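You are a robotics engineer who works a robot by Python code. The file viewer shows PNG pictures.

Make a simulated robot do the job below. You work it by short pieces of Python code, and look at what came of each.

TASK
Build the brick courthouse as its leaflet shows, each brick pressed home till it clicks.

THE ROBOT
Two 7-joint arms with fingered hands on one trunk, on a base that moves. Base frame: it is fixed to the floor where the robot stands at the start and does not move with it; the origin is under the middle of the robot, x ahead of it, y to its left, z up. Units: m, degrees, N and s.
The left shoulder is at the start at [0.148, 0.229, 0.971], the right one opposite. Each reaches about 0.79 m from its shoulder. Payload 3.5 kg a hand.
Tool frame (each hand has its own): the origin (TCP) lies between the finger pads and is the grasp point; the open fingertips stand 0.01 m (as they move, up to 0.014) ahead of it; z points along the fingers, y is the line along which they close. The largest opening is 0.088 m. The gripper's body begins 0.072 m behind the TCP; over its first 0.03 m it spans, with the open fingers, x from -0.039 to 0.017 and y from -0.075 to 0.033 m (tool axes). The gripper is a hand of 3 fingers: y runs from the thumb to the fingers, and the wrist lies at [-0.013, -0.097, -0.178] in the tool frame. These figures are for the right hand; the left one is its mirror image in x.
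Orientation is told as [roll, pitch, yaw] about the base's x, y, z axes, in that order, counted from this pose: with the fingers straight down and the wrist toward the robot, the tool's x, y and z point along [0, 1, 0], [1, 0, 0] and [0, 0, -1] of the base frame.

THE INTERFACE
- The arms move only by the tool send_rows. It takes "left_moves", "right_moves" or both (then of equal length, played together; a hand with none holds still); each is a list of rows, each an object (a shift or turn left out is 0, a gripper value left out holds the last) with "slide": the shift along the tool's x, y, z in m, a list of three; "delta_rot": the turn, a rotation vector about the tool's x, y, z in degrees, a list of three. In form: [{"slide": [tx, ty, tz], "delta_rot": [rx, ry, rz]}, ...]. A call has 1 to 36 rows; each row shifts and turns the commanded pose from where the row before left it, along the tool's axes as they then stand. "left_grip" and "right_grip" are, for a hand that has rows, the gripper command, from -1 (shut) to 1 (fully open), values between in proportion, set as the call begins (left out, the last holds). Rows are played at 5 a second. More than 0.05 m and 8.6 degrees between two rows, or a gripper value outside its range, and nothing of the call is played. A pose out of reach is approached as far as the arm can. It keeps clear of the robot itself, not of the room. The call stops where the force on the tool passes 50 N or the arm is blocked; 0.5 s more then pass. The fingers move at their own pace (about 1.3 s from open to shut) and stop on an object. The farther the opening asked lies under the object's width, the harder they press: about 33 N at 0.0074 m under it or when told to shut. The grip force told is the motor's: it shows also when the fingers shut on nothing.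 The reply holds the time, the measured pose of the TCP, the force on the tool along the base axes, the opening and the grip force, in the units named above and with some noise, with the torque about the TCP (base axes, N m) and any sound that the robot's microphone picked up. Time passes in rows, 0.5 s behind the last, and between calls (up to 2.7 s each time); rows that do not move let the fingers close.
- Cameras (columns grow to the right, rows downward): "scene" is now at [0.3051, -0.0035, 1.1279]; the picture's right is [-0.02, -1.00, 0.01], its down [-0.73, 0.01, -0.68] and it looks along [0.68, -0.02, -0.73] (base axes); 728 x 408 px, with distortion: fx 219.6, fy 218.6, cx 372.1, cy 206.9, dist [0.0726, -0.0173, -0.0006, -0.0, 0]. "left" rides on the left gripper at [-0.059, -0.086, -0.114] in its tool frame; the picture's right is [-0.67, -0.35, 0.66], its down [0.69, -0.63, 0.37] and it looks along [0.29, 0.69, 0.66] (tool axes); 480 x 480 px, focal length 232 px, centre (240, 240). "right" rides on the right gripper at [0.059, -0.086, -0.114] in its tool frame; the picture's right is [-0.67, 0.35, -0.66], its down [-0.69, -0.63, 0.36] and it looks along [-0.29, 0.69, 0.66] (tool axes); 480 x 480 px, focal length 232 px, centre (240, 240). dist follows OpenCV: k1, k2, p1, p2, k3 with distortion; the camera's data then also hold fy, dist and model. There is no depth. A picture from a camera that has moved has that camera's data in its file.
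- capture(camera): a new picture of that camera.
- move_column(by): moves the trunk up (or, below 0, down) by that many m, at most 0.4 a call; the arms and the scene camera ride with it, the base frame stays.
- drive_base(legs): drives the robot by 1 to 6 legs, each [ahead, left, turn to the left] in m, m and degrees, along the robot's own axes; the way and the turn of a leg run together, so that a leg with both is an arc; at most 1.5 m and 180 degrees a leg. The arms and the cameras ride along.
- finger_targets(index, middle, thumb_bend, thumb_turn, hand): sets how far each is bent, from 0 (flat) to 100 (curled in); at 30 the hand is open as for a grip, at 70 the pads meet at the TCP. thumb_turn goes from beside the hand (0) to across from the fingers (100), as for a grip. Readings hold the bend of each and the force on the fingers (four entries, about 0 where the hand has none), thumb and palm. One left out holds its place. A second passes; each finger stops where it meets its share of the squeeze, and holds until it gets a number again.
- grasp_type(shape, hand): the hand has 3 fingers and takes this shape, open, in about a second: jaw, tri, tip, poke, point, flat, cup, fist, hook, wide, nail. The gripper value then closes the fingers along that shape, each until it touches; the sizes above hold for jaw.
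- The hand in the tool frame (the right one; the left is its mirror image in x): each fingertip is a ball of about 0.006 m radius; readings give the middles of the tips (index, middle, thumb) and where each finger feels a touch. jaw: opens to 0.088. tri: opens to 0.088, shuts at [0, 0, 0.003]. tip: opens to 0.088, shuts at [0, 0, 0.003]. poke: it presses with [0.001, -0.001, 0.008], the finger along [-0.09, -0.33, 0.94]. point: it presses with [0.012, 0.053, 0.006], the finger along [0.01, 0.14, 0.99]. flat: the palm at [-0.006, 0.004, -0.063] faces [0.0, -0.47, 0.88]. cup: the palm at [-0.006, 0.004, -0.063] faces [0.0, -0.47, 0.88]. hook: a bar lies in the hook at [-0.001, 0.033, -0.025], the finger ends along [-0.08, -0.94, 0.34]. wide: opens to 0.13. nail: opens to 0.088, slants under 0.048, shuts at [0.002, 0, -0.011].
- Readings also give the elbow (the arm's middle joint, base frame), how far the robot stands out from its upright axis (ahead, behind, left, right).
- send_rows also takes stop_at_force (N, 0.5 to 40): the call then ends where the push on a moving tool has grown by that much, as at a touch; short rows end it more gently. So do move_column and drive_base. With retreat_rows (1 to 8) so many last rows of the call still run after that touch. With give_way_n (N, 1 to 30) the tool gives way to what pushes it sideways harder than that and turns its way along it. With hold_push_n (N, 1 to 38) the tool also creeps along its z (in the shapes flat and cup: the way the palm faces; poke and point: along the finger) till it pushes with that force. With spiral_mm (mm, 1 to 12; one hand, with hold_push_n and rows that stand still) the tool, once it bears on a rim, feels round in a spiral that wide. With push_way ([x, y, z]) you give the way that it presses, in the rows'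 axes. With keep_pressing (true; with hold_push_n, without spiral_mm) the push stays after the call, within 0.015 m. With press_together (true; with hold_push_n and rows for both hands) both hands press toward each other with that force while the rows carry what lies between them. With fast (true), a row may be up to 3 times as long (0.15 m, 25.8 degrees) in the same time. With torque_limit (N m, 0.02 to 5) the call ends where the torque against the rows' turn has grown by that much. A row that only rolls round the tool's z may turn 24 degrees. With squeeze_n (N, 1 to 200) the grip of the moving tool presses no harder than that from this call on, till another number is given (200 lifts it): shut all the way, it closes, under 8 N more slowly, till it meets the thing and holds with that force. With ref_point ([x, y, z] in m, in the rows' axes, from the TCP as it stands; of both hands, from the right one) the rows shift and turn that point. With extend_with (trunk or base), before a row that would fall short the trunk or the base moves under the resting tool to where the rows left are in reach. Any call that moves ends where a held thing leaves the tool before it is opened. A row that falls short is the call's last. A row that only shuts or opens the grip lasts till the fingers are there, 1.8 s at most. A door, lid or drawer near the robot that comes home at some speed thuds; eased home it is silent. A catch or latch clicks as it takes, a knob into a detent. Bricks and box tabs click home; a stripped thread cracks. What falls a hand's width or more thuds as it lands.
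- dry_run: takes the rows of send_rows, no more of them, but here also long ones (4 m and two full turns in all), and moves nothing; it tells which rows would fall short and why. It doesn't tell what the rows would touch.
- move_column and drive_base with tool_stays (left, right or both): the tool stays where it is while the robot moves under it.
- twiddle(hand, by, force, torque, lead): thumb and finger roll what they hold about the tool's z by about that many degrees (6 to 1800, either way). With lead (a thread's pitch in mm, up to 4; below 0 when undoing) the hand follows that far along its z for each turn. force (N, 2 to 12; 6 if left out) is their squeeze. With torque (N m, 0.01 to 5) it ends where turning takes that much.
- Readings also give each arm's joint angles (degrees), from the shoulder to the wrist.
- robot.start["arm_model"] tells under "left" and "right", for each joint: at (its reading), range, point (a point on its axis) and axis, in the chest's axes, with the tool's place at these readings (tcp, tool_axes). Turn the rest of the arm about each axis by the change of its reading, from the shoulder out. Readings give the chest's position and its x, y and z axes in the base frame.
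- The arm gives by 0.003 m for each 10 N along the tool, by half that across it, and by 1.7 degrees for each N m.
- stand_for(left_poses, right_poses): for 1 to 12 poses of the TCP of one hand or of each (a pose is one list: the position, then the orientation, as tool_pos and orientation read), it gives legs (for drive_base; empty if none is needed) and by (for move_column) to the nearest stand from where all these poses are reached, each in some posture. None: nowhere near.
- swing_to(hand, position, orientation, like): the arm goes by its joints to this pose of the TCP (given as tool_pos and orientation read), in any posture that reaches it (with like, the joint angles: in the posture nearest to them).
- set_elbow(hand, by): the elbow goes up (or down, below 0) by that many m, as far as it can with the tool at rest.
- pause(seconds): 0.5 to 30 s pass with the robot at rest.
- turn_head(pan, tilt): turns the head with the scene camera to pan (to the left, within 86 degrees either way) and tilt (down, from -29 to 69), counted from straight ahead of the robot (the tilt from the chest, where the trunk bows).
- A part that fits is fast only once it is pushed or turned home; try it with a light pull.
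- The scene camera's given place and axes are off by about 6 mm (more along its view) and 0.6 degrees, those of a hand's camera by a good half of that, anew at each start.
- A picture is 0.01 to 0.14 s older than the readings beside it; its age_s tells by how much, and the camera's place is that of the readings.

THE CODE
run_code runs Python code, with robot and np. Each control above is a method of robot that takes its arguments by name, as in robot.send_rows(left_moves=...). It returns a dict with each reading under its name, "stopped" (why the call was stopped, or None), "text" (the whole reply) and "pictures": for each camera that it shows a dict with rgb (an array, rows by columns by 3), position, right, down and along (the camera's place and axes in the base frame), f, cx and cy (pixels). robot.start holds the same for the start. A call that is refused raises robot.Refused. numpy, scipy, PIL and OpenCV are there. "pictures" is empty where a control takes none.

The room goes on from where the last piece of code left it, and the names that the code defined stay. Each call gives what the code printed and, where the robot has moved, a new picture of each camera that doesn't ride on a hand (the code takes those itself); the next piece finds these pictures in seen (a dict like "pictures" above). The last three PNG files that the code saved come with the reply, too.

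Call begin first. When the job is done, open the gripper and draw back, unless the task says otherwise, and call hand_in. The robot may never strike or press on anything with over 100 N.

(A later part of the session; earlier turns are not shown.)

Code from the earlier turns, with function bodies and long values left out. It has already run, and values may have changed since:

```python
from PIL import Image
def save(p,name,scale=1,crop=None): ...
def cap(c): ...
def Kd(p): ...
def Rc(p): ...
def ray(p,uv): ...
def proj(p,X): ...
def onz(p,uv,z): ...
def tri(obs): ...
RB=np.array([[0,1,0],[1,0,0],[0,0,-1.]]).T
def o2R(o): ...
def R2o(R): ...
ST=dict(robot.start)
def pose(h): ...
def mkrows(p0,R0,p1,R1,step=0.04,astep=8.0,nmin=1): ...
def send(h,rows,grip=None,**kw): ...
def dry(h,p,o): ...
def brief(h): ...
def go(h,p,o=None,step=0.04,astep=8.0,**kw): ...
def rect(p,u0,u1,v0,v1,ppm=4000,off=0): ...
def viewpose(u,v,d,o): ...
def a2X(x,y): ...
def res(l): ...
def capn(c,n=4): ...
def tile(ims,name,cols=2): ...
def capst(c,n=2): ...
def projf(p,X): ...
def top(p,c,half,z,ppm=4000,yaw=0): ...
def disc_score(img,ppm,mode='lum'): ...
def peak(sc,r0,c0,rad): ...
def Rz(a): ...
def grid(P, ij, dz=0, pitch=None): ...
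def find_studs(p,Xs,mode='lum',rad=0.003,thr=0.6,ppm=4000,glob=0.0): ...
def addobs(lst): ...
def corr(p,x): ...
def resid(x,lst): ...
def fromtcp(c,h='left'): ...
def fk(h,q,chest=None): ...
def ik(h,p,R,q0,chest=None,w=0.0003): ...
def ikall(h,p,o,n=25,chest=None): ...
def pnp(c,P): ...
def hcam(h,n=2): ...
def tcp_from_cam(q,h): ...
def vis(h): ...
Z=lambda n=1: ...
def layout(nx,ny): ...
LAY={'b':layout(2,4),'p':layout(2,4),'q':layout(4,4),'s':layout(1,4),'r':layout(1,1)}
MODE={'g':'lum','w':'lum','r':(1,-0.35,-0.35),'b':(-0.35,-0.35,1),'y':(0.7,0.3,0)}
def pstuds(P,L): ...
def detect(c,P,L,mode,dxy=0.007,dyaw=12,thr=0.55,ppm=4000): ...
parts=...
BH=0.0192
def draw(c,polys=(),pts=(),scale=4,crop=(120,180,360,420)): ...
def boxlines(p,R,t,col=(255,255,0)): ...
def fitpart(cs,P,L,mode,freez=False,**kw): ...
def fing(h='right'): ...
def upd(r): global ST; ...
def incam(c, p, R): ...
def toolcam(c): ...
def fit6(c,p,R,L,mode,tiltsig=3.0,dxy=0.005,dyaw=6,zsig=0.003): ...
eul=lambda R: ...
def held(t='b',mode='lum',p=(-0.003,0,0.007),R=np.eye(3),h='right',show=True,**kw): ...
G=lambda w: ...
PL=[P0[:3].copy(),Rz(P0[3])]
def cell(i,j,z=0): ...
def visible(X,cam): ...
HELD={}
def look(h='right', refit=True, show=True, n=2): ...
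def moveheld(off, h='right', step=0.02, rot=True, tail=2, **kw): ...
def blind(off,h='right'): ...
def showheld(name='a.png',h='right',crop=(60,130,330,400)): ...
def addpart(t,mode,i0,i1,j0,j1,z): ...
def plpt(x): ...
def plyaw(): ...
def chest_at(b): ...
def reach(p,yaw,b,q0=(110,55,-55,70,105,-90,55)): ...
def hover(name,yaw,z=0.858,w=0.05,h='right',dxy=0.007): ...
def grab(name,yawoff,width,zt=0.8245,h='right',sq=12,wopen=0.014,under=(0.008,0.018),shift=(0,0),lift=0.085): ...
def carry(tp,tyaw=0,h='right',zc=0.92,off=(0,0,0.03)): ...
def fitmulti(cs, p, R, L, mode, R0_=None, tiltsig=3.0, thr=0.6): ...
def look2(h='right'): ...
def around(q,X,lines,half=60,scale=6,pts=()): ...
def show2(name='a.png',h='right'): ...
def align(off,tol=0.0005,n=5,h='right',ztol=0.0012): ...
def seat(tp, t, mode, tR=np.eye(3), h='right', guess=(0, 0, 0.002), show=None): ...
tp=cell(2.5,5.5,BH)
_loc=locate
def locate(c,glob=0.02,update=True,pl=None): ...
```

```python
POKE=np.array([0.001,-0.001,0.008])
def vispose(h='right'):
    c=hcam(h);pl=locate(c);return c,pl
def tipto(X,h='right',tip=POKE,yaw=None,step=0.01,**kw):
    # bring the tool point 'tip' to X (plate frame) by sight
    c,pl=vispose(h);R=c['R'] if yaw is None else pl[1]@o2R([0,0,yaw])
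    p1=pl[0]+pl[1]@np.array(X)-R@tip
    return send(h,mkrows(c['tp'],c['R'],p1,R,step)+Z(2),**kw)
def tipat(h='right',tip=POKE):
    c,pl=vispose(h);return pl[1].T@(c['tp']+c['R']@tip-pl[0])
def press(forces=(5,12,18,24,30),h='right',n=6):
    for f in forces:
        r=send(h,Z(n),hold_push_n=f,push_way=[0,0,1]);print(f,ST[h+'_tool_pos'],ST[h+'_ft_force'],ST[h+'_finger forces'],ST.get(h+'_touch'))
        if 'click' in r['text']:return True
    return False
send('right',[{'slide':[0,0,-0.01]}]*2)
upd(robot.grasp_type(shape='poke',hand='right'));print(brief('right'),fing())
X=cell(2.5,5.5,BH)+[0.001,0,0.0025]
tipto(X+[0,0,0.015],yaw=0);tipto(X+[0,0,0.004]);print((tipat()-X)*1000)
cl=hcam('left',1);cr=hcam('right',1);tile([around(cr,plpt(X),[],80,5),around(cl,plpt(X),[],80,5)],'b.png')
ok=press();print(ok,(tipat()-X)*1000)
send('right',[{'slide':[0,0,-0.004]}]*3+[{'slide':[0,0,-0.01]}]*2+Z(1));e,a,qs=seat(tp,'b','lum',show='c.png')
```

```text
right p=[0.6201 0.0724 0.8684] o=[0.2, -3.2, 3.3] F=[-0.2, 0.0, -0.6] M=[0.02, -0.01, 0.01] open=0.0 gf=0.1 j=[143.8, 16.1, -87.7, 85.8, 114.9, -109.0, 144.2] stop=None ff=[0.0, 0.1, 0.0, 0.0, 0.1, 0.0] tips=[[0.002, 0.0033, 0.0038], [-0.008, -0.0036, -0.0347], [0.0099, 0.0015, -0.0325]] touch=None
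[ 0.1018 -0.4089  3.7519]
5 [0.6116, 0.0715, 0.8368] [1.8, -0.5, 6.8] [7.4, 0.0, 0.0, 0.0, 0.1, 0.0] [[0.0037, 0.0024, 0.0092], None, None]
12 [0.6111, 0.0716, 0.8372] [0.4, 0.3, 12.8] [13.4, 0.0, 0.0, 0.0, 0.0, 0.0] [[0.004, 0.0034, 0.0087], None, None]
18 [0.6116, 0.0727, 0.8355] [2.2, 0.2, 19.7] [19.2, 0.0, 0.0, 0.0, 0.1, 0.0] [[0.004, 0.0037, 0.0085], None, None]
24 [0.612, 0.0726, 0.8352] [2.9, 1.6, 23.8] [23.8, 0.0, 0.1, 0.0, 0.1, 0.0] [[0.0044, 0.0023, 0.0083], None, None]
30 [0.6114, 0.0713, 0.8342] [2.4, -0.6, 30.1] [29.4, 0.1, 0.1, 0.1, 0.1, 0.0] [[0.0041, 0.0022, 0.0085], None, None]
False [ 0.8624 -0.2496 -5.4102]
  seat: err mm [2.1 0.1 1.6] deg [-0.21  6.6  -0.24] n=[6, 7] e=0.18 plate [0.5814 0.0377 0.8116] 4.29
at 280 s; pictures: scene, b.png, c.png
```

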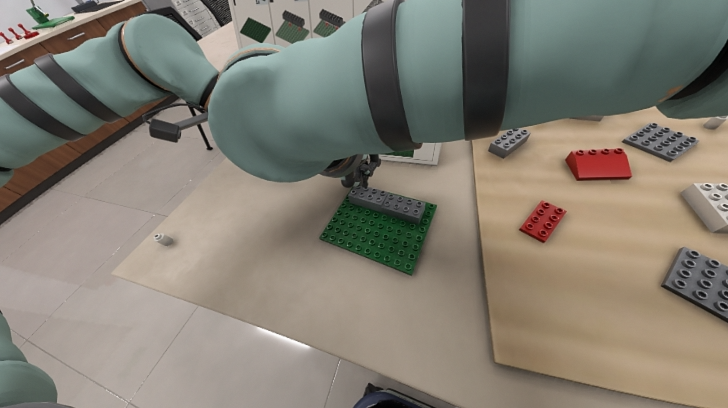

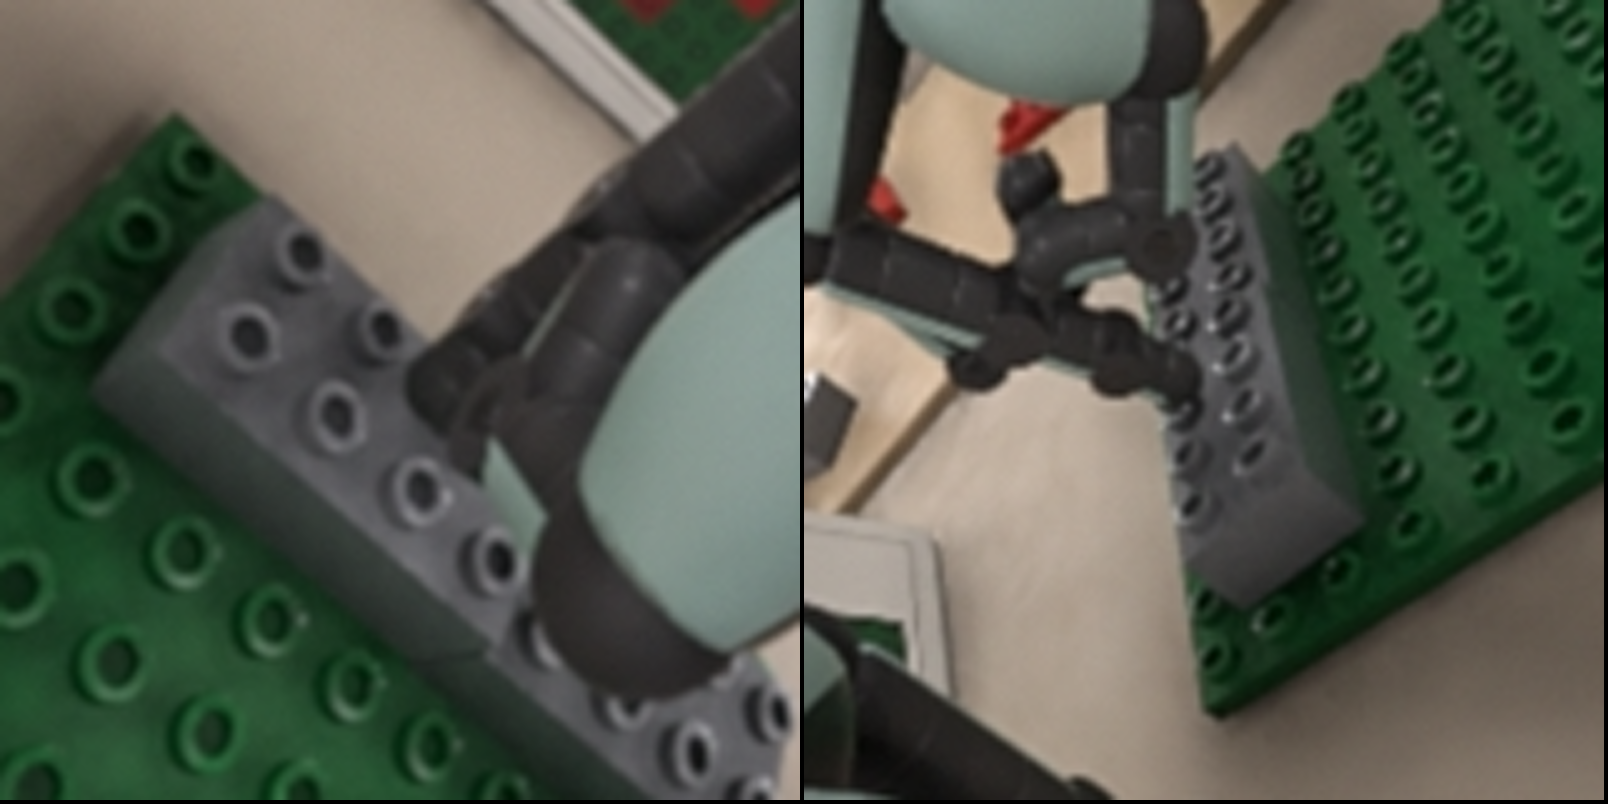

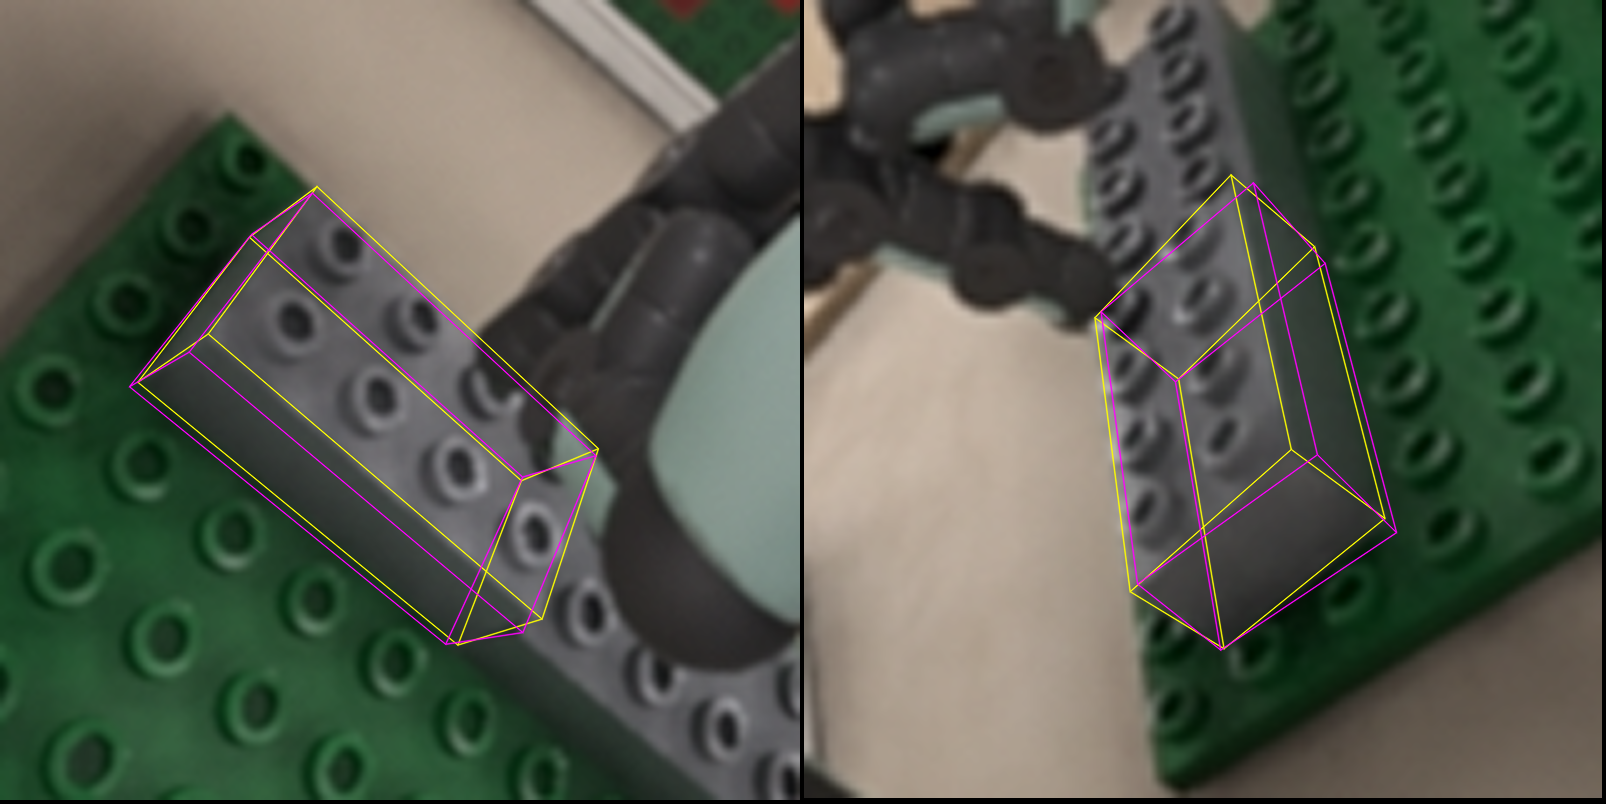

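```python
POKE=np.array([0.0025,0.0028,0.0095])
X=cell(2.5,5.5,BH)+[0.0005,0,0.002]
tipto(X+[0,0,0.004]);print((tipat()-X)*1000)
r=send('right',Z(6),hold_push_n=8,push_way=[0,0,1]);print(brief('right'),(tipat()-X)*1000)
for k in range(4):
    r=send('right',[{'slide':[0,-0.0004,0]}]*3+Z(2),hold_push_n=14,push_way=[0,0,1]);print(ST['right_ft_force'],(tipat()-X)*1000,PL[0])
    e,a,qs=seat(tp,'b','lum',guess=(0.001,0,0.001))
    if 'click' in r['text'] or abs(a[1])<2:break
```

```text
[-1.4562 -0.1767  3.6628]
right p=[0.6125 0.0712 0.8341] o=[0.3, 0.0, 4.5] F=[3.3, 2.4, 9.0] M=[0.03, -0.03, -0.02] open=0.0 gf=0.0 j=[140.5, 15.7, -88.8, 87.4, 112.6, -105.6, 143.8] stop=None [-0.3768 -0.058  -4.5644]
[2.3, 1.3, 14.7] [-1.1789  0.0173 -4.44  ] [0.5815 0.0387 0.8114]
  seat: err mm [2.  0.1 1.5] deg [-0.29  5.99 -0.29] n=[4, 6] e=0.26 plate [0.5814 0.0387 0.8115] 4.3
[2.6, 1.6, 14.6] [-2.5448  0.2577 -4.1686] [0.5803 0.0381 0.8097]
  seat: err mm [1.8 0.3 1.7] deg [0.11 5.22 0.13] n=[4, 2] e=0.20 plate [0.5803 0.0381 0.8097] 4.29
[0.5, 2.1, 14.0] [-4.7199  0.5245 -3.5074] [0.582  0.0377 0.8104]
  seat: err mm [1.9 0.1 1.5] deg [0.37 4.83 0.28] n=[4, 3] e=0.19 plate [0.582  0.0377 0.8104] 4.31
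[0.7, 2.2, 14.1] [-6.0036  0.6994 -3.1516] [0.5816 0.0382 0.8105]
  seat: err mm [2.  0.1 1.5] deg [-0.04  5.3  -0.02] n=[4, 4] e=0.19 plate [0.5816 0.0382 0.8105] 4.3
at 289 s; pictures: scene
```

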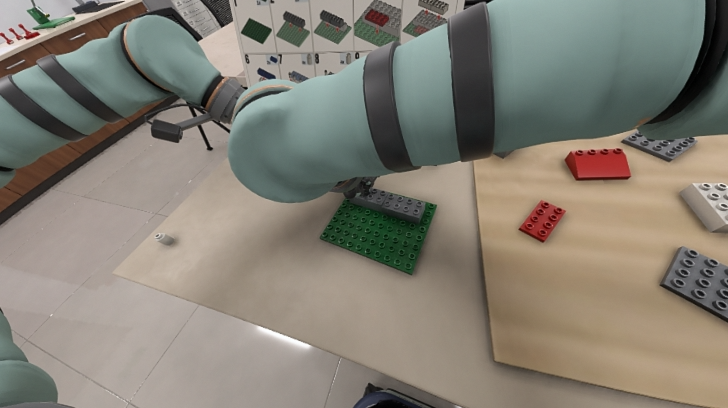

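```python
ok=press((20,26,32));print(ok,(tipat()-X)*1000)
e,a,qs=seat(tp,'b','lum',guess=(0.001,0,0.001),show='b.png')
```

```text
20 [0.6072, 0.0719, 0.8359] [2.4, 2.8, 19.9] [20.4, 0.1, 0.0, 0.0, 0.0, 0.0] [[0.0039, 0.0063, 0.0088], None, None]
   >> heard: click
26 [0.6063, 0.0715, 0.834] [1.2, 2.2, 27.3] [27.7, 0.1, 0.0, 0.1, 0.1, 0.0] [[0.0043, 0.0049, 0.0082], None, None]
True [-5.3246  0.3325 -5.3854]
  seat: err mm [-0.2 -0.1 -0.3] deg [-0.37  0.41 -0.4 ] n=[4, 6] e=0.24 plate [0.5806 0.0382 0.8103] 4.35
at 292 s; pictures: scene, b.png
```

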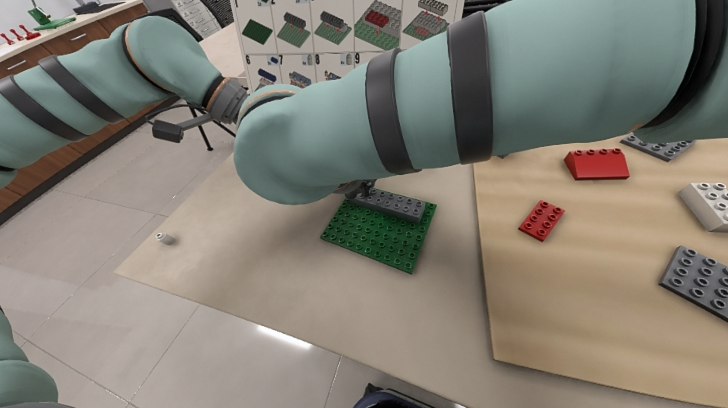

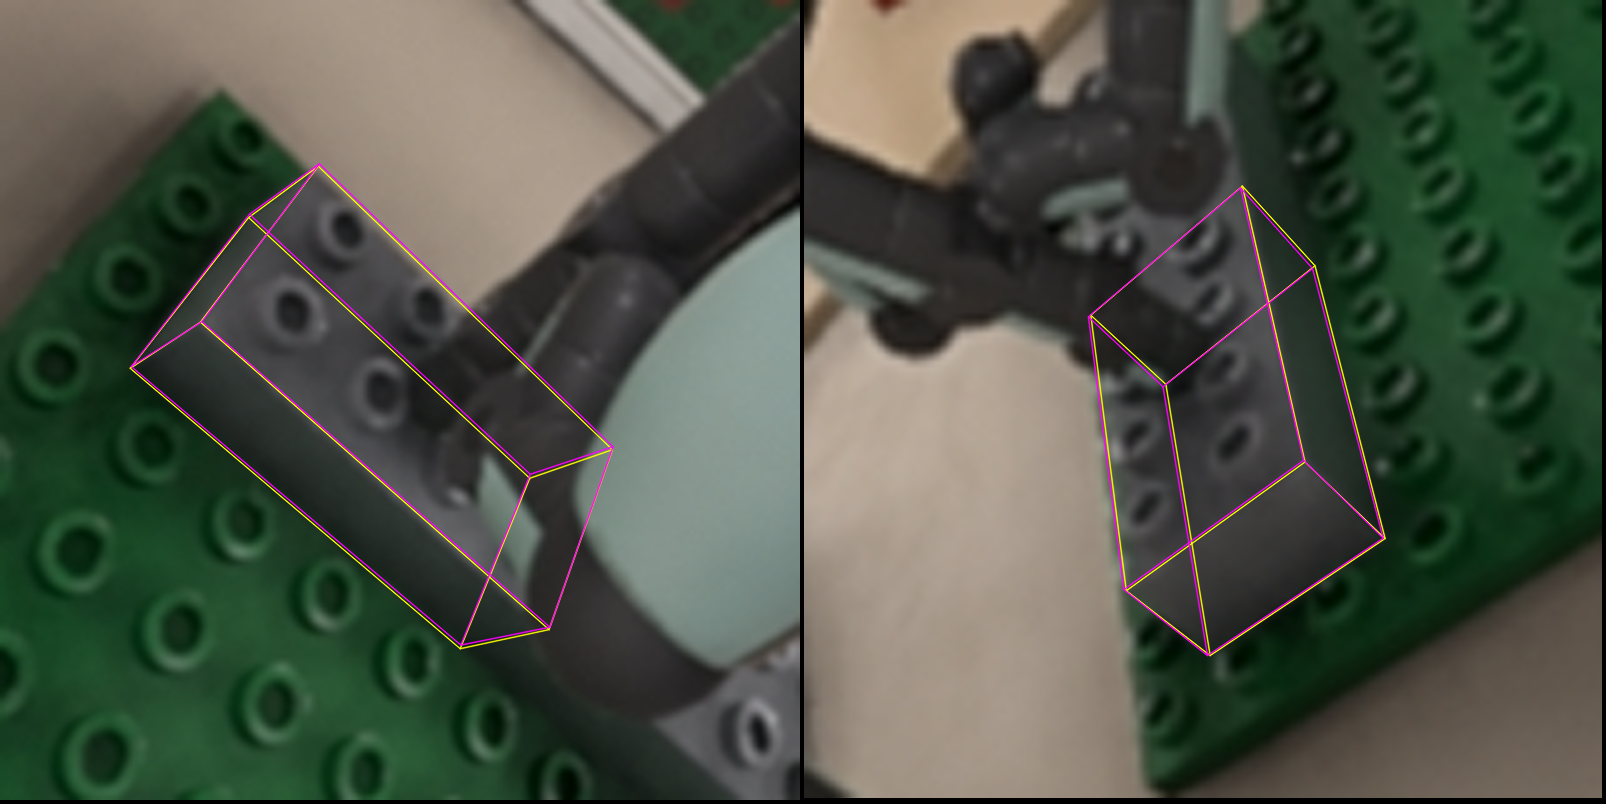

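```python
addpart('b','lum',1,4,5,6,BH)
send('right',[{'slide':[0,0,-0.004]}]*3+[{'slide':[0,0,-0.02]}]*3)
upd(robot.grasp_type(shape='jaw',hand='right'))
def grab(name,yawoff,width,zt=0.8255,h='right',sq=10,wopen=0.014,under=(0.007,0.014),shift=(0,0),lift=0.085):
    t,m,P=parts[name];P=np.array(P);ctr=lambda P:P[:2]+Rz(P[3])[:2,:2]@np.array(shift)
    send(h,Z(1),grip=G(width+wopen))
    go(h,[*ctr(P),zt+0.018],[0,0,P[3]+yawoff],step=0.01);send(h,Z(2))
    c=hcam(h);r=fitpart([c],P,LAY[t],MODE[m],dxy=0.004,dyaw=4);print('fit',r,c['tp'])
    if r[0] is not None and r[2]<0.3:P=r[0];parts[name]=(t,m,list(P))
    r=go(h,[*ctr(P),zt+0.001],[0,0,P[3]+yawoff],step=0.003,stop_at_force=4)
    if r['stopped']:print(brief(h),fing(h));return None
    send(h,Z(3));c=hcam(h);r=fitpart([c],P,LAY[t],MODE[m],dxy=0.004,dyaw=4);print('fit',r,c['tp'])
    if r[0] is not None and r[2]<0.3:P=r[0]
    d=np.r_[ctr(P),zt]-c['tp']
    if np.linalg.norm(d[:2])>0.0012 or abs(d[2])>0.001: go(h,c['tp']+0.8*d);send(h,Z(2));c=hcam(h)
    U=c['R']@RB.T;p0=U.T@(P[:3]-c['tp']);R0_=U.T@Rz(P[3]);print('before closing',p0*1000,eul(R0_))
    send(h,Z(2),grip=G(width+0.002),squeeze_n=sq)
    for u in under: send(h,Z(2),grip=G(max(width-u,0)),squeeze_n=sq)
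    print(brief(h))
    send(h,[{'slide':[0,0,-0.003]}]*3+Z(2))
    r,c=held(t,MODE[m],p0,R0_,h)
    if r is None: r=(p0,R0_)
    HELD[h]=dict(t=t,mode=MODE[m],p=r[0],R=r[1],p0=p0,R0=R0_,name=name)
    if lift: send(h,[{'slide':[0,0,-lift/5]}]*5)
    return c
c=hover('G1',-23.4,w=0.078);P=parts['G1'][2]
Image.fromarray(draw(c,boxlines(np.array(P[:3]),Rz(P[3]),'b'),crop=(80,140,360,420))).save('d.png')
```

```text
G1 (array([ 0.8286, -0.1051,  0.8305, 66.7026]), [7], 0.1151081188089839) right p=[ 0.8307 -0.1051  0.8578] o=[-0.2, -0.1, -23.6] F=[0.0, -0.5, 0.2] M=[0.0, -0.06, -0.02] open=0.0803 gf=0.0 j=[133.5, 39.2, -95.1, 77.0, 112.6, -108.1, 135.6] stop=None
at 299 s; pictures: scene, d.png
```

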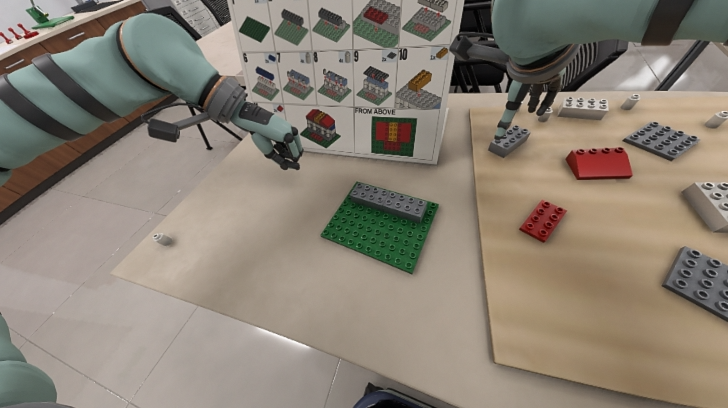

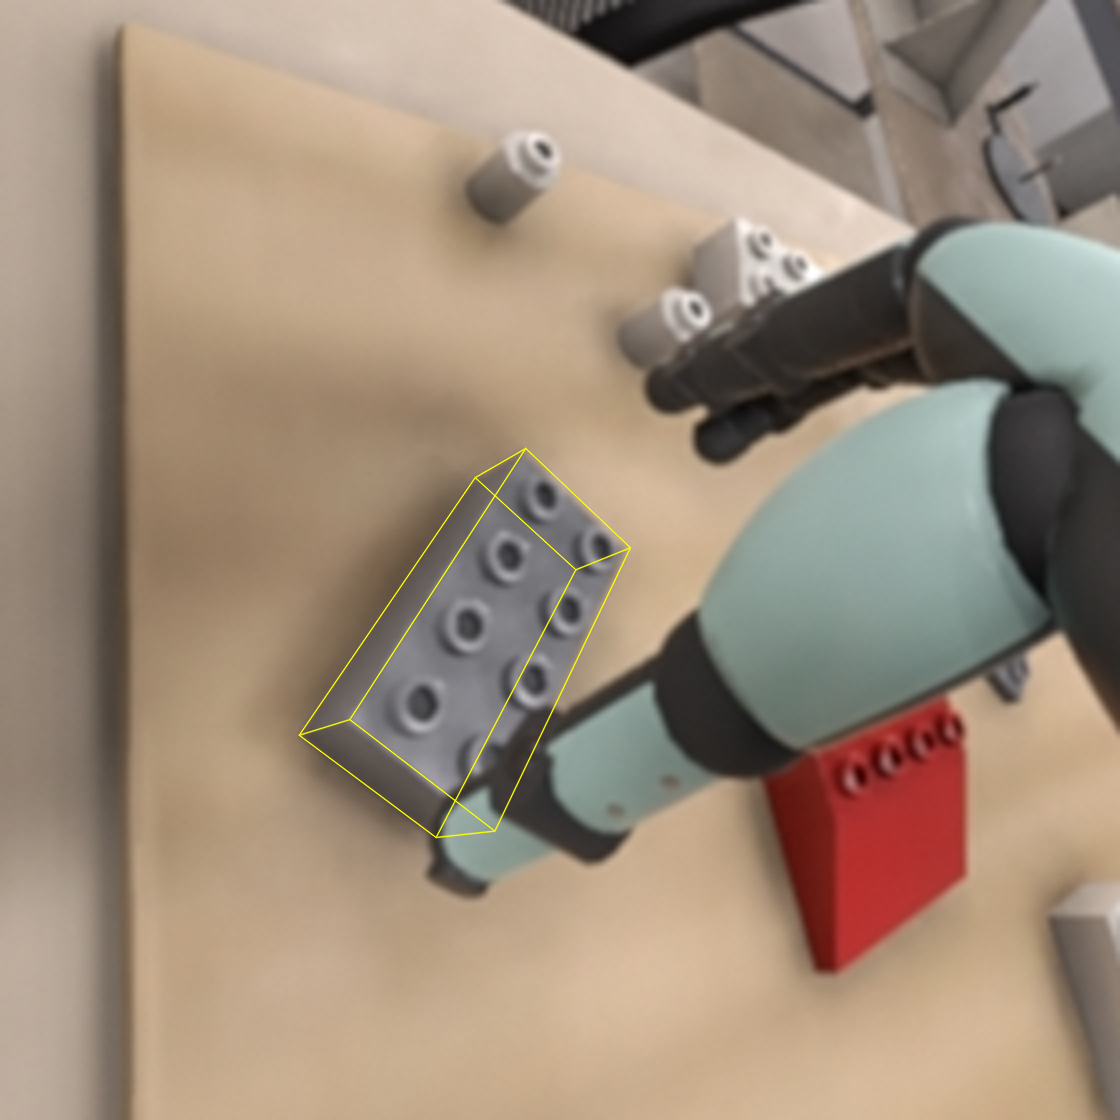

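```python
c=grab('G1',-90,0.0638,shift=(0.0025,0))
if c is not None and carry(cell(6.5,3.5,BH),180):
    look2();moveheld([-0.003,0,0.026]);look2();show2('b.png')
```

```text
fit (array([ 0.828 , -0.1024,  0.8305, 66.6656]), [7], 0.11931266633999889) [ 0.8286 -0.1009  0.8431]
fit (array([ 0.8274, -0.1035,  0.8305, 66.7212]), [6], 0.14119428202955706) [ 0.8279 -0.099   0.826 ]
before closing [ 0.1309 -2.0291  5.4972] [-0.3  -0.1  90.32]
right p=[ 0.8281 -0.1015  0.825 ] o=[-0.1, 0.3, -23.6] F=[0.2, -0.1, 0.4] M=[0.01, -0.04, 0.01] open=0.0592 gf=10.2 j=[130.6, 38.4, -95.9, 78.2, 109.5, -105.4, 137.0] stop=None
held (array([ 0.0004, -0.0024,  0.007 ]), array([ 0.83, -1.45, 89.07]), 7, 0.13) open 0.0592 gf 10.0 ff=[5.1, 3.4, 0.1, 0.0, 8.5, 0.0] tips=[[0.0045, 0.0364, 0.0039], [-0.0099, 0.0364, 0.0033], [0.0003, -0.0351, 0.0028]] touch=[[0.0042, 0.0318, 0.004], [-0.0102, 0.0312, 0.003], [-0.0003, -0.0304, 0.0032]]
right p=[0.5805 0.0075 0.8525] o=[-1.5, -1.2, 95.4] F=[-0.4, -0.3, -0.8] M=[0.0, 0.01, -0.07] open=0.0624 gf=10.5 j=[109.9, 38.1, -58.4, 109.4, 107.9, -79.1, 35.9] stop=None
err mm [-5.   2.8 29.6] deg [ 1.56 -1.25  1.84] | hand [ 0.6 -2.5  6.2] [-0.18 -0.13 89.78] n=7 e=0.12 | plate [0.5862 0.0376 0.8099] [-0.17 -0.12  3.31] n=39 e=0.22
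  two views: err mm [-5.   2.8 29.6] deg [ 1.57 -1.27  1.84] n=[7, 0] e=0.12 (left plate n=56 e=0.21)
err mm [-3.2  0.1 24.6] deg [ 0.49 -0.4   0.43] | hand [ 1.4 -2.6  5.2] [-0.51  0.56 89.89] n=7 e=0.09 | plate [0.5857 0.0365 0.8099] [-0.18  0.03  3.26] n=40 e=0.21
  two views: err mm [-3.7 -0.7 25.5] deg [ 0.05 -0.3   0.28] n=[7, 2] e=0.18 (left plate n=59 e=0.23)
at 316 s; pictures: scene, b.png
```

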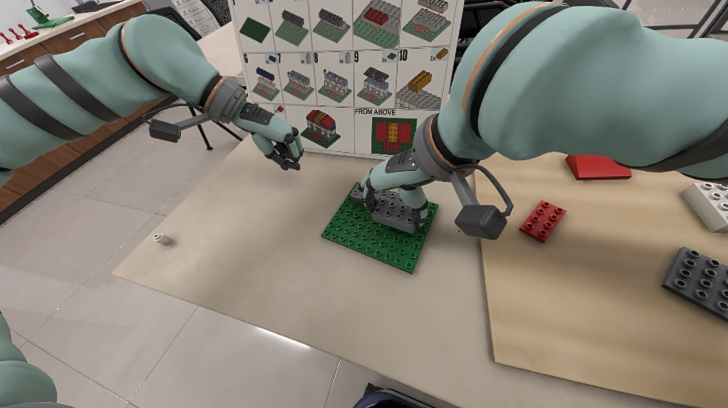

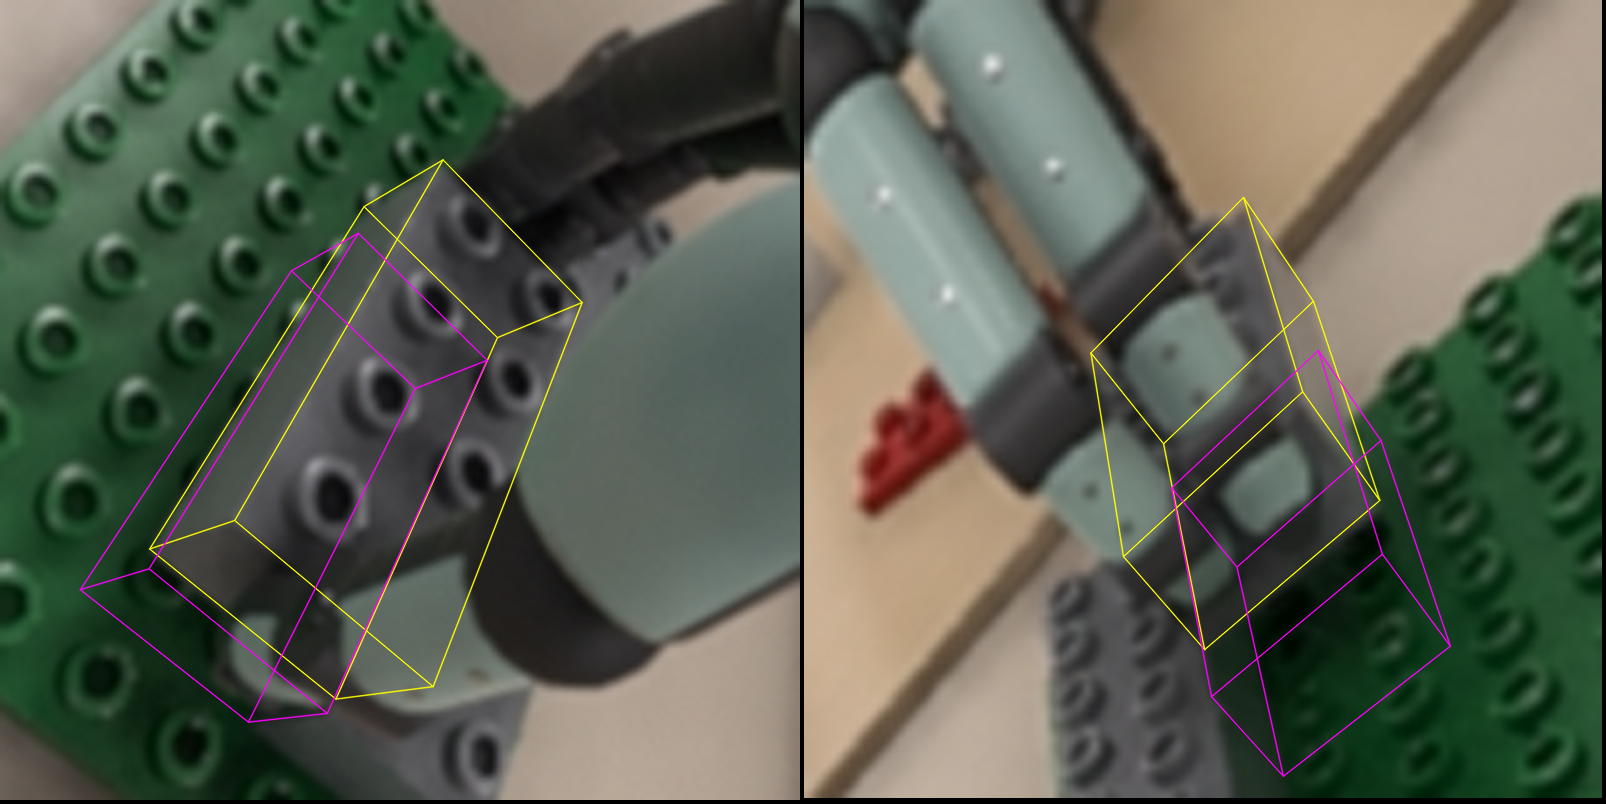

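```python
def zfix(z,h='right'):
    H=HELD[h];cam=incam(H['c'],*H['pl'][:2])['position'];d=H['pp']-cam
    e=H['pp']+d*((H['tp'][2]+z-H['pp'][2])/d[2])-H['tp'];print('  with known height: err mm',(e*1000).round(1));return e
def align(off,tol=0.0005,n=5,h='right',ztol=0.0012,two=True):
    off=np.array(off);lk=look2 if two else look
    for k in range(n):
        e,a=lk(h)
        if np.abs((e-off)[:2]).max()<tol and abs(e[2]-off[2])<ztol and np.abs(a).max()<0.8:return True
        r=moveheld(off,h,rot=np.abs(a).max()>0.5,step=0.005)
    e,a=lk(h);return np.abs((e-off)[:2]).max()<tol*1.5
look();moveheld([-0.0025,0,0.012],step=0.005,stop_at_force=5);look()
moveheld([-0.0008,0,0.0065],step=0.003)
ok=align([-0.0002,0,0.0058],two=False);print(ok,brief('right'))
if ok:
    r=send('right',Z(6),hold_push_n=4);print(brief('right'));look();zfix(0.0034)
showheld('b.png');
```

```text
err mm [-3.2  0.1 24.6] deg [ 0.48 -0.42  0.43] | hand [ 1.4 -2.6  5.2] [-0.49  0.59 89.89] n=7 e=0.09 | plate [0.5857 0.0365 0.8099] [-0.18  0.02  3.26] n=40 e=0.21
err mm [-3.4  0.9 11.2] deg [-0.32 -0.22 -0.17] | hand [ 1.1 -2.4  5.5] [-0.48  0.54 89.86] n=7 e=0.08 | plate [0.5862 0.0359 0.8108] [-0.2   0.08  3.23] n=39 e=0.24
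err mm [-0.3 -0.6  7.3] deg [-0.67  1.8  -1.4 ] | hand [ 0.9 -2.3  6. ] [ 0.22 -1.02 88.63] n=7 e=0.21 | plate [0.5859 0.0361 0.8099] [-0.27 -0.09  3.32] n=40 e=0.28
err mm [0.2 0.4 5.6] deg [0.27 0.19 0.23] | hand [ 0.8 -2.4  6. ] [ 0.22 -1.26 88.7 ] n=7 e=0.13 | plate [0.5858 0.0369 0.8105] [-0.27 -0.03  3.37] n=39 e=0.21
True right p=[0.5857 0.0045 0.8294] o=[-1.1, -0.2, 94.9] F=[-0.4, -0.2, -0.2] M=[0.0, 0.02, 0.02] open=0.06 gf=10.1 j=[107.5, 37.8, -59.9, 109.1, 105.7, -78.3, 34.9] stop=None
right p=[0.5851 0.0043 0.826 ] o=[-1.1, -0.3, 94.8] F=[0.1, -0.3, 4.0] M=[-0.02, -0.01, -0.02] open=0.0606 gf=9.7 j=[107.1, 37.8, -60.1, 109.3, 105.1, -78.1, 34.8] stop=None
err mm [-0.7 -0.5  3.9] deg [ 0.01 -0.39  0.22] | hand [-0.1 -1.9  7.5] [ 0.41 -0.77 89.86] n=7 e=0.12 | plate [0.585  0.0368 0.8103] [-0.12  0.06  4.43] n=40 e=0.27
  with known height: err mm [-0.4 -0.1  3.4]
at 321 s; pictures: scene, b.png
```

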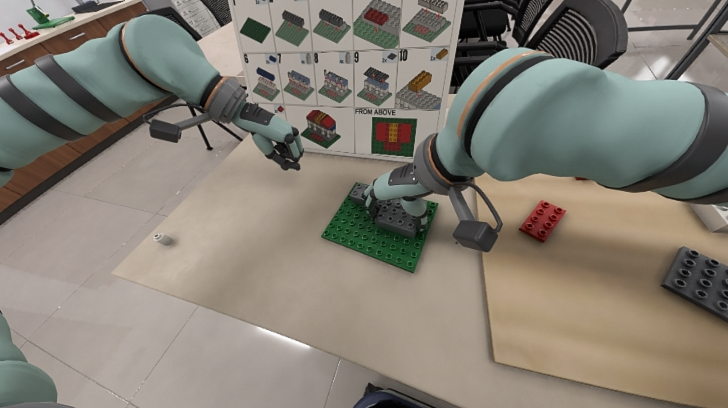

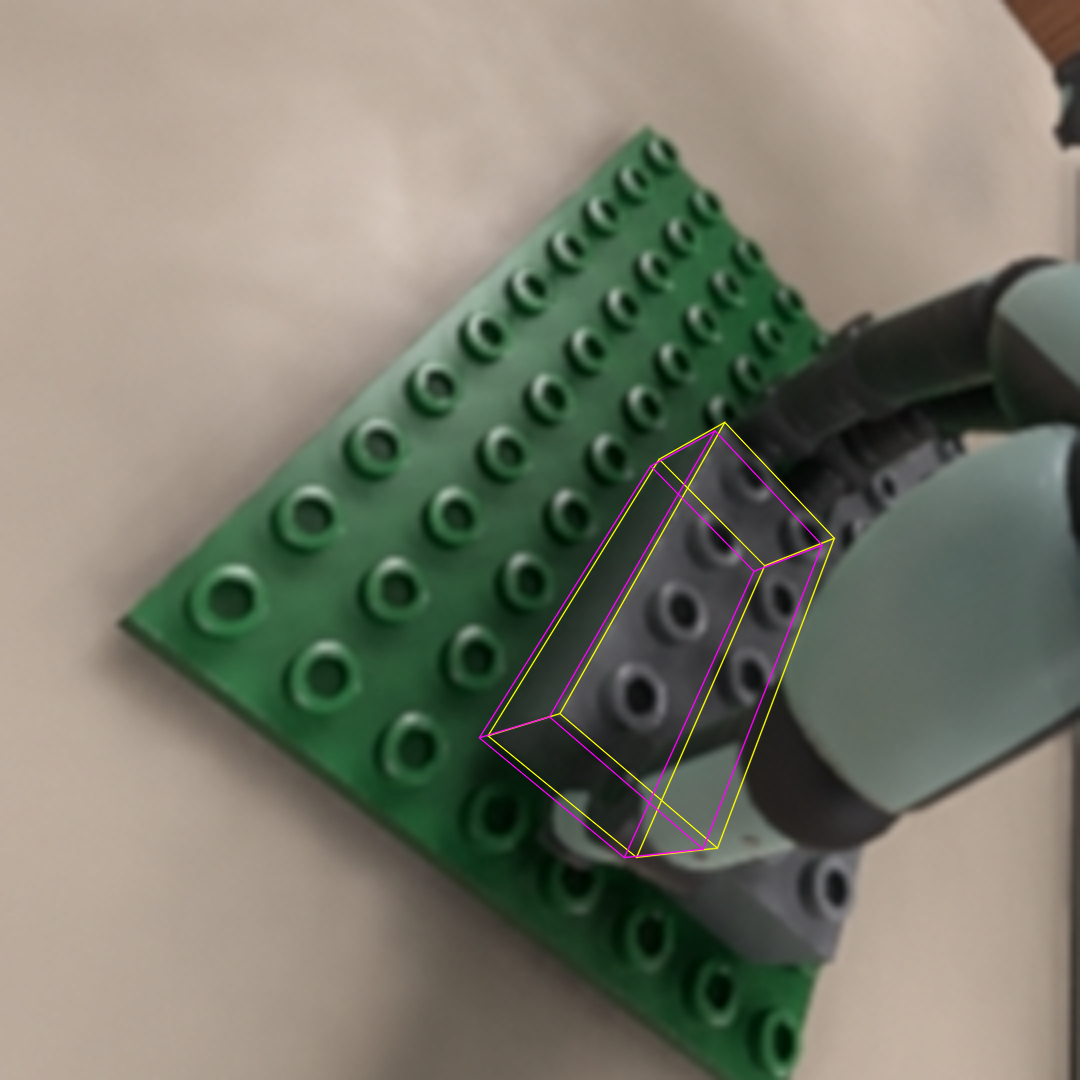

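```python
for f in(10,16):
    r=send('right',Z(6),hold_push_n=f);print(brief('right'));look()
def release(width,h='right',final=0.012):
    w=ST[h+'_opening']+0.0035
    while w<width+0.003:
        send(h,Z(1),grip=G(w));w+=0.0035
    send(h,Z(2),grip=G(width+final))
r=send('right',Z(5),hold_push_n=3)
tp=HELD['right']['tp'];release(0.0638);e,a,qs=seat(tp,'b','lum')
send('right',[{'slide':[0,0,-0.007]}]*4+Z(1));e,a,qs=seat(tp,'b','lum',show='c.png')
```

```text
right p=[0.5876 0.0055 0.8245] o=[-1.2, -0.4, 94.7] F=[-0.1, 0.0, 9.0] M=[0.02, 0.06, -0.01] open=0.0606 gf=10.1 j=[106.8, 37.8, -60.1, 109.3, 104.8, -77.9, 34.6] stop=None
err mm [-1.  -1.2  4.3] deg [-0.18  0.2  -0.02] | hand [-0.6 -1.5  9.4] [ 0.75 -1.38 89.56] n=7 e=0.12 | plate [0.5875 0.038  0.8103] [-0.16 -0.02  4.28] n=37 e=0.25
right p=[0.5863 0.0043 0.8205] o=[-1.3, -0.4, 94.8] F=[0.2, 0.5, 14.9] M=[-0.08, -0.02, 0.04] open=0.0621 gf=10.0 j=[106.3, 37.6, -60.3, 109.2, 104.2, -77.6, 34.3] stop=None
err mm [0.3 0.6 2.1] deg [0.9  0.53 0.35] | hand [ 1.1 -2.7 11. ] [-0.36 -1.65 89.84] n=7 e=0.13 | plate [0.5861 0.0367 0.8102] [-0.13 -0.17  4.29] n=38 e=0.23
  seat: err mm [0.2 0.5 2.4] deg [ 0.48 -0.52  0.3 ] n=[5, 0] e=0.12 plate [0.586  0.0367 0.8097] 4.16
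  seat: err mm [-0.   0.1  2.8] deg [0.66 0.55 0.33] n=[7, 1] e=0.12 plate [0.5864 0.037  0.8096] 4.1
at 328 s; pictures: scene, c.png
```

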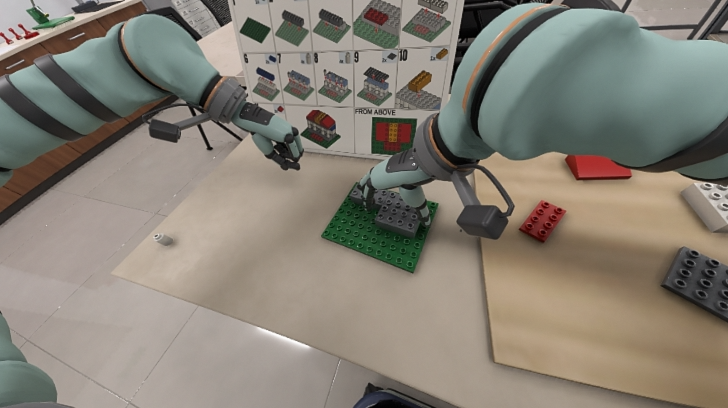

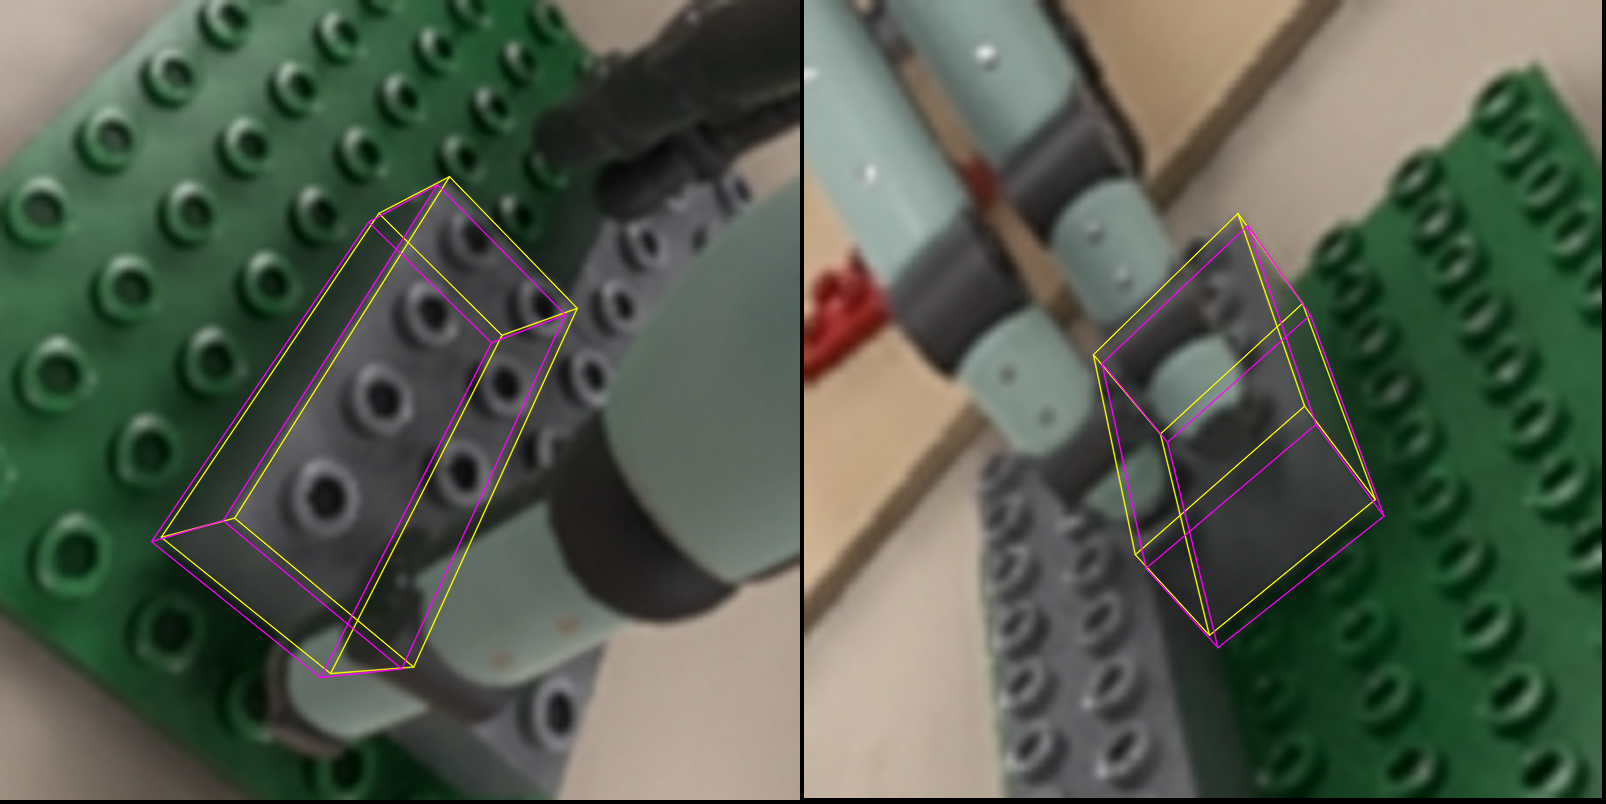

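```python
def poketip(h='right'): return np.array(ST[h+'_fingertips'][0])+[0.0005 if h=='right' else -0.0005,0,0.006]
def poke(X,yaw=None,forces=(6,14,20,26,32,37),h='right',up=0.03):
    if ST[h+'_shape']!='poke': upd(robot.grasp_type(shape='poke',hand=h))
    tip=poketip(h);X=np.array(X)
    d=tipat(h,tip)-X
    if np.linalg.norm(d[:2])>0.003 or d[2]>0.012 or yaw is not None: tipto(X+[0,0,max(0.008,min(d[2],0.012))],h,tip,yaw=yaw)
    tipto(X+[0,0,0.003],h,tip);d=tipat(h,tip)-X
    if np.linalg.norm(d[:2])>0.0009: tipto(X+[0,0,0.003],h,tip);d=tipat(h,tip)-X
    print('over',(d*1000).round(1))
    ok=press(forces,h);print('click' if ok else 'no click',((tipat(h,poketip(h))-X)*1000).round(1))
    send(h,[{'slide':[0,0,-0.003]}]*3+mkrows(np.zeros(3),np.eye(3),[0,0,-(up-0.009)],np.eye(3),0.012)+Z(1))
    return ok
send('right',[{'slide':[0,0,-0.006]}]*2)
ok=poke(tp+[0,0,0.002],yaw=90);e,a,qs=seat(tp,'b','lum',guess=(0,0,0.0005),show='c.png')
```

```text
over [-0.2  0.6  3.8]
6 [0.5912, 0.0032, 0.8385] [0.5, 0.8, 5.8] [6.6, 0.0, 0.0, 0.0, 0.1, 0.0] [[0.0033, 0.003, 0.0093], None, None]
14 [0.5898, 0.0047, 0.8372] [0.5, 1.2, 15.1] [15.7, 0.0, 0.0, 0.1, 0.0, 0.0] [[0.0037, 0.0022, 0.0092], None, None]
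20 [0.5885, 0.0034, 0.8365] [-3.0, 0.7, 20.4] [20.4, 0.1, 0.1, 0.1, 0.0, 0.0] [[0.0033, 0.0015, 0.0087], None, None]
26 [0.5884, 0.0032, 0.8361] [-2.8, -0.4, 23.4] [24.3, 0.0, 0.0, 0.0, 0.0, 0.0] [[0.0039, 0.002, 0.0089], None, None]
   >> heard: click
32 [0.5889, 0.0034, 0.8347] [3.2, 0.2, 30.9] [31.2, 0.0, 0.1, 0.0, 0.1, 0.2] [[0.0045, 0.002, 0.0093], None, None]
click [-0.8 -2.  -5.2]
  seat: err mm [ 0.1 -0.  -0.1] deg [ 0.04  0.19 -0.19] n=[6, 8] e=0.20 plate [0.5877 0.0384 0.8106] 4.63
at 342 s; pictures: scene, c.png
```

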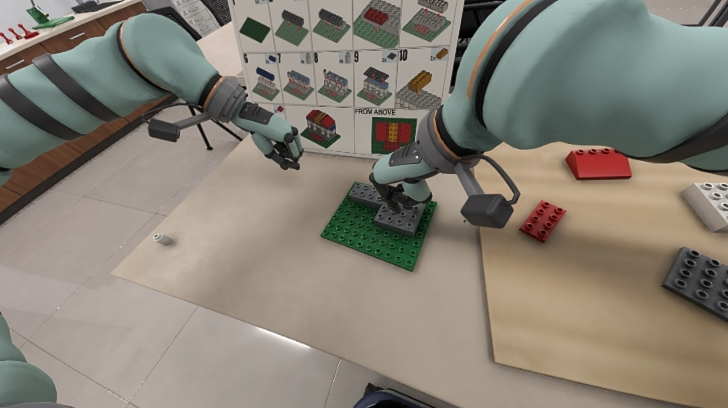

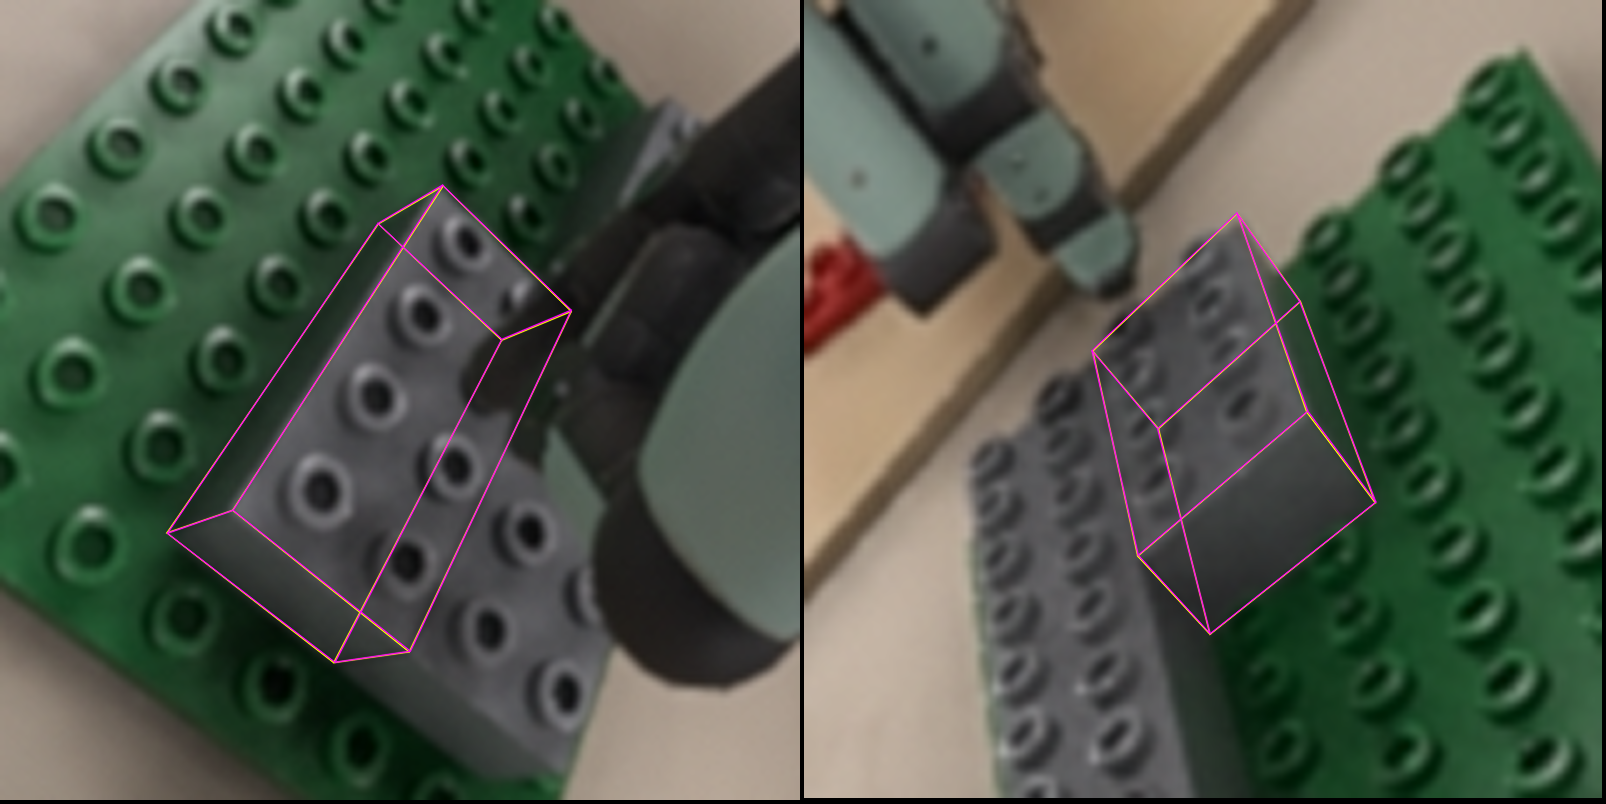

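```python
addpart('b','lum',5,8,3,4,BH)
send('right',[{'slide':[0,0,-0.02]}]*2)
upd(robot.grasp_type(shape='jaw',hand='right'))
c=hover('G4',68.3,w=0.048)
if c is not None:
    P=parts['G4'][2]
    Image.fromarray(draw(c,boxlines(np.array(P[:3]),Rz(P[3]),'b'),crop=(80,140,360,420))).save('d.png')
```

```text
G4 (array([ 0.6517, -0.505 ,  0.8305, 68.4908]), [7], 0.09197777516548795) right p=[ 0.6519 -0.5062  0.8584] o=[-0.1, 0.0, 68.2] F=[0.5, 0.0, 0.4] M=[-0.01, 0.02, 0.03] open=0.0477 gf=0.1 j=[107.9, 132.7, -83.7, 116.2, 159.4, -75.9, -34.4] stop=None
at 349 s; pictures: scene, d.png
```

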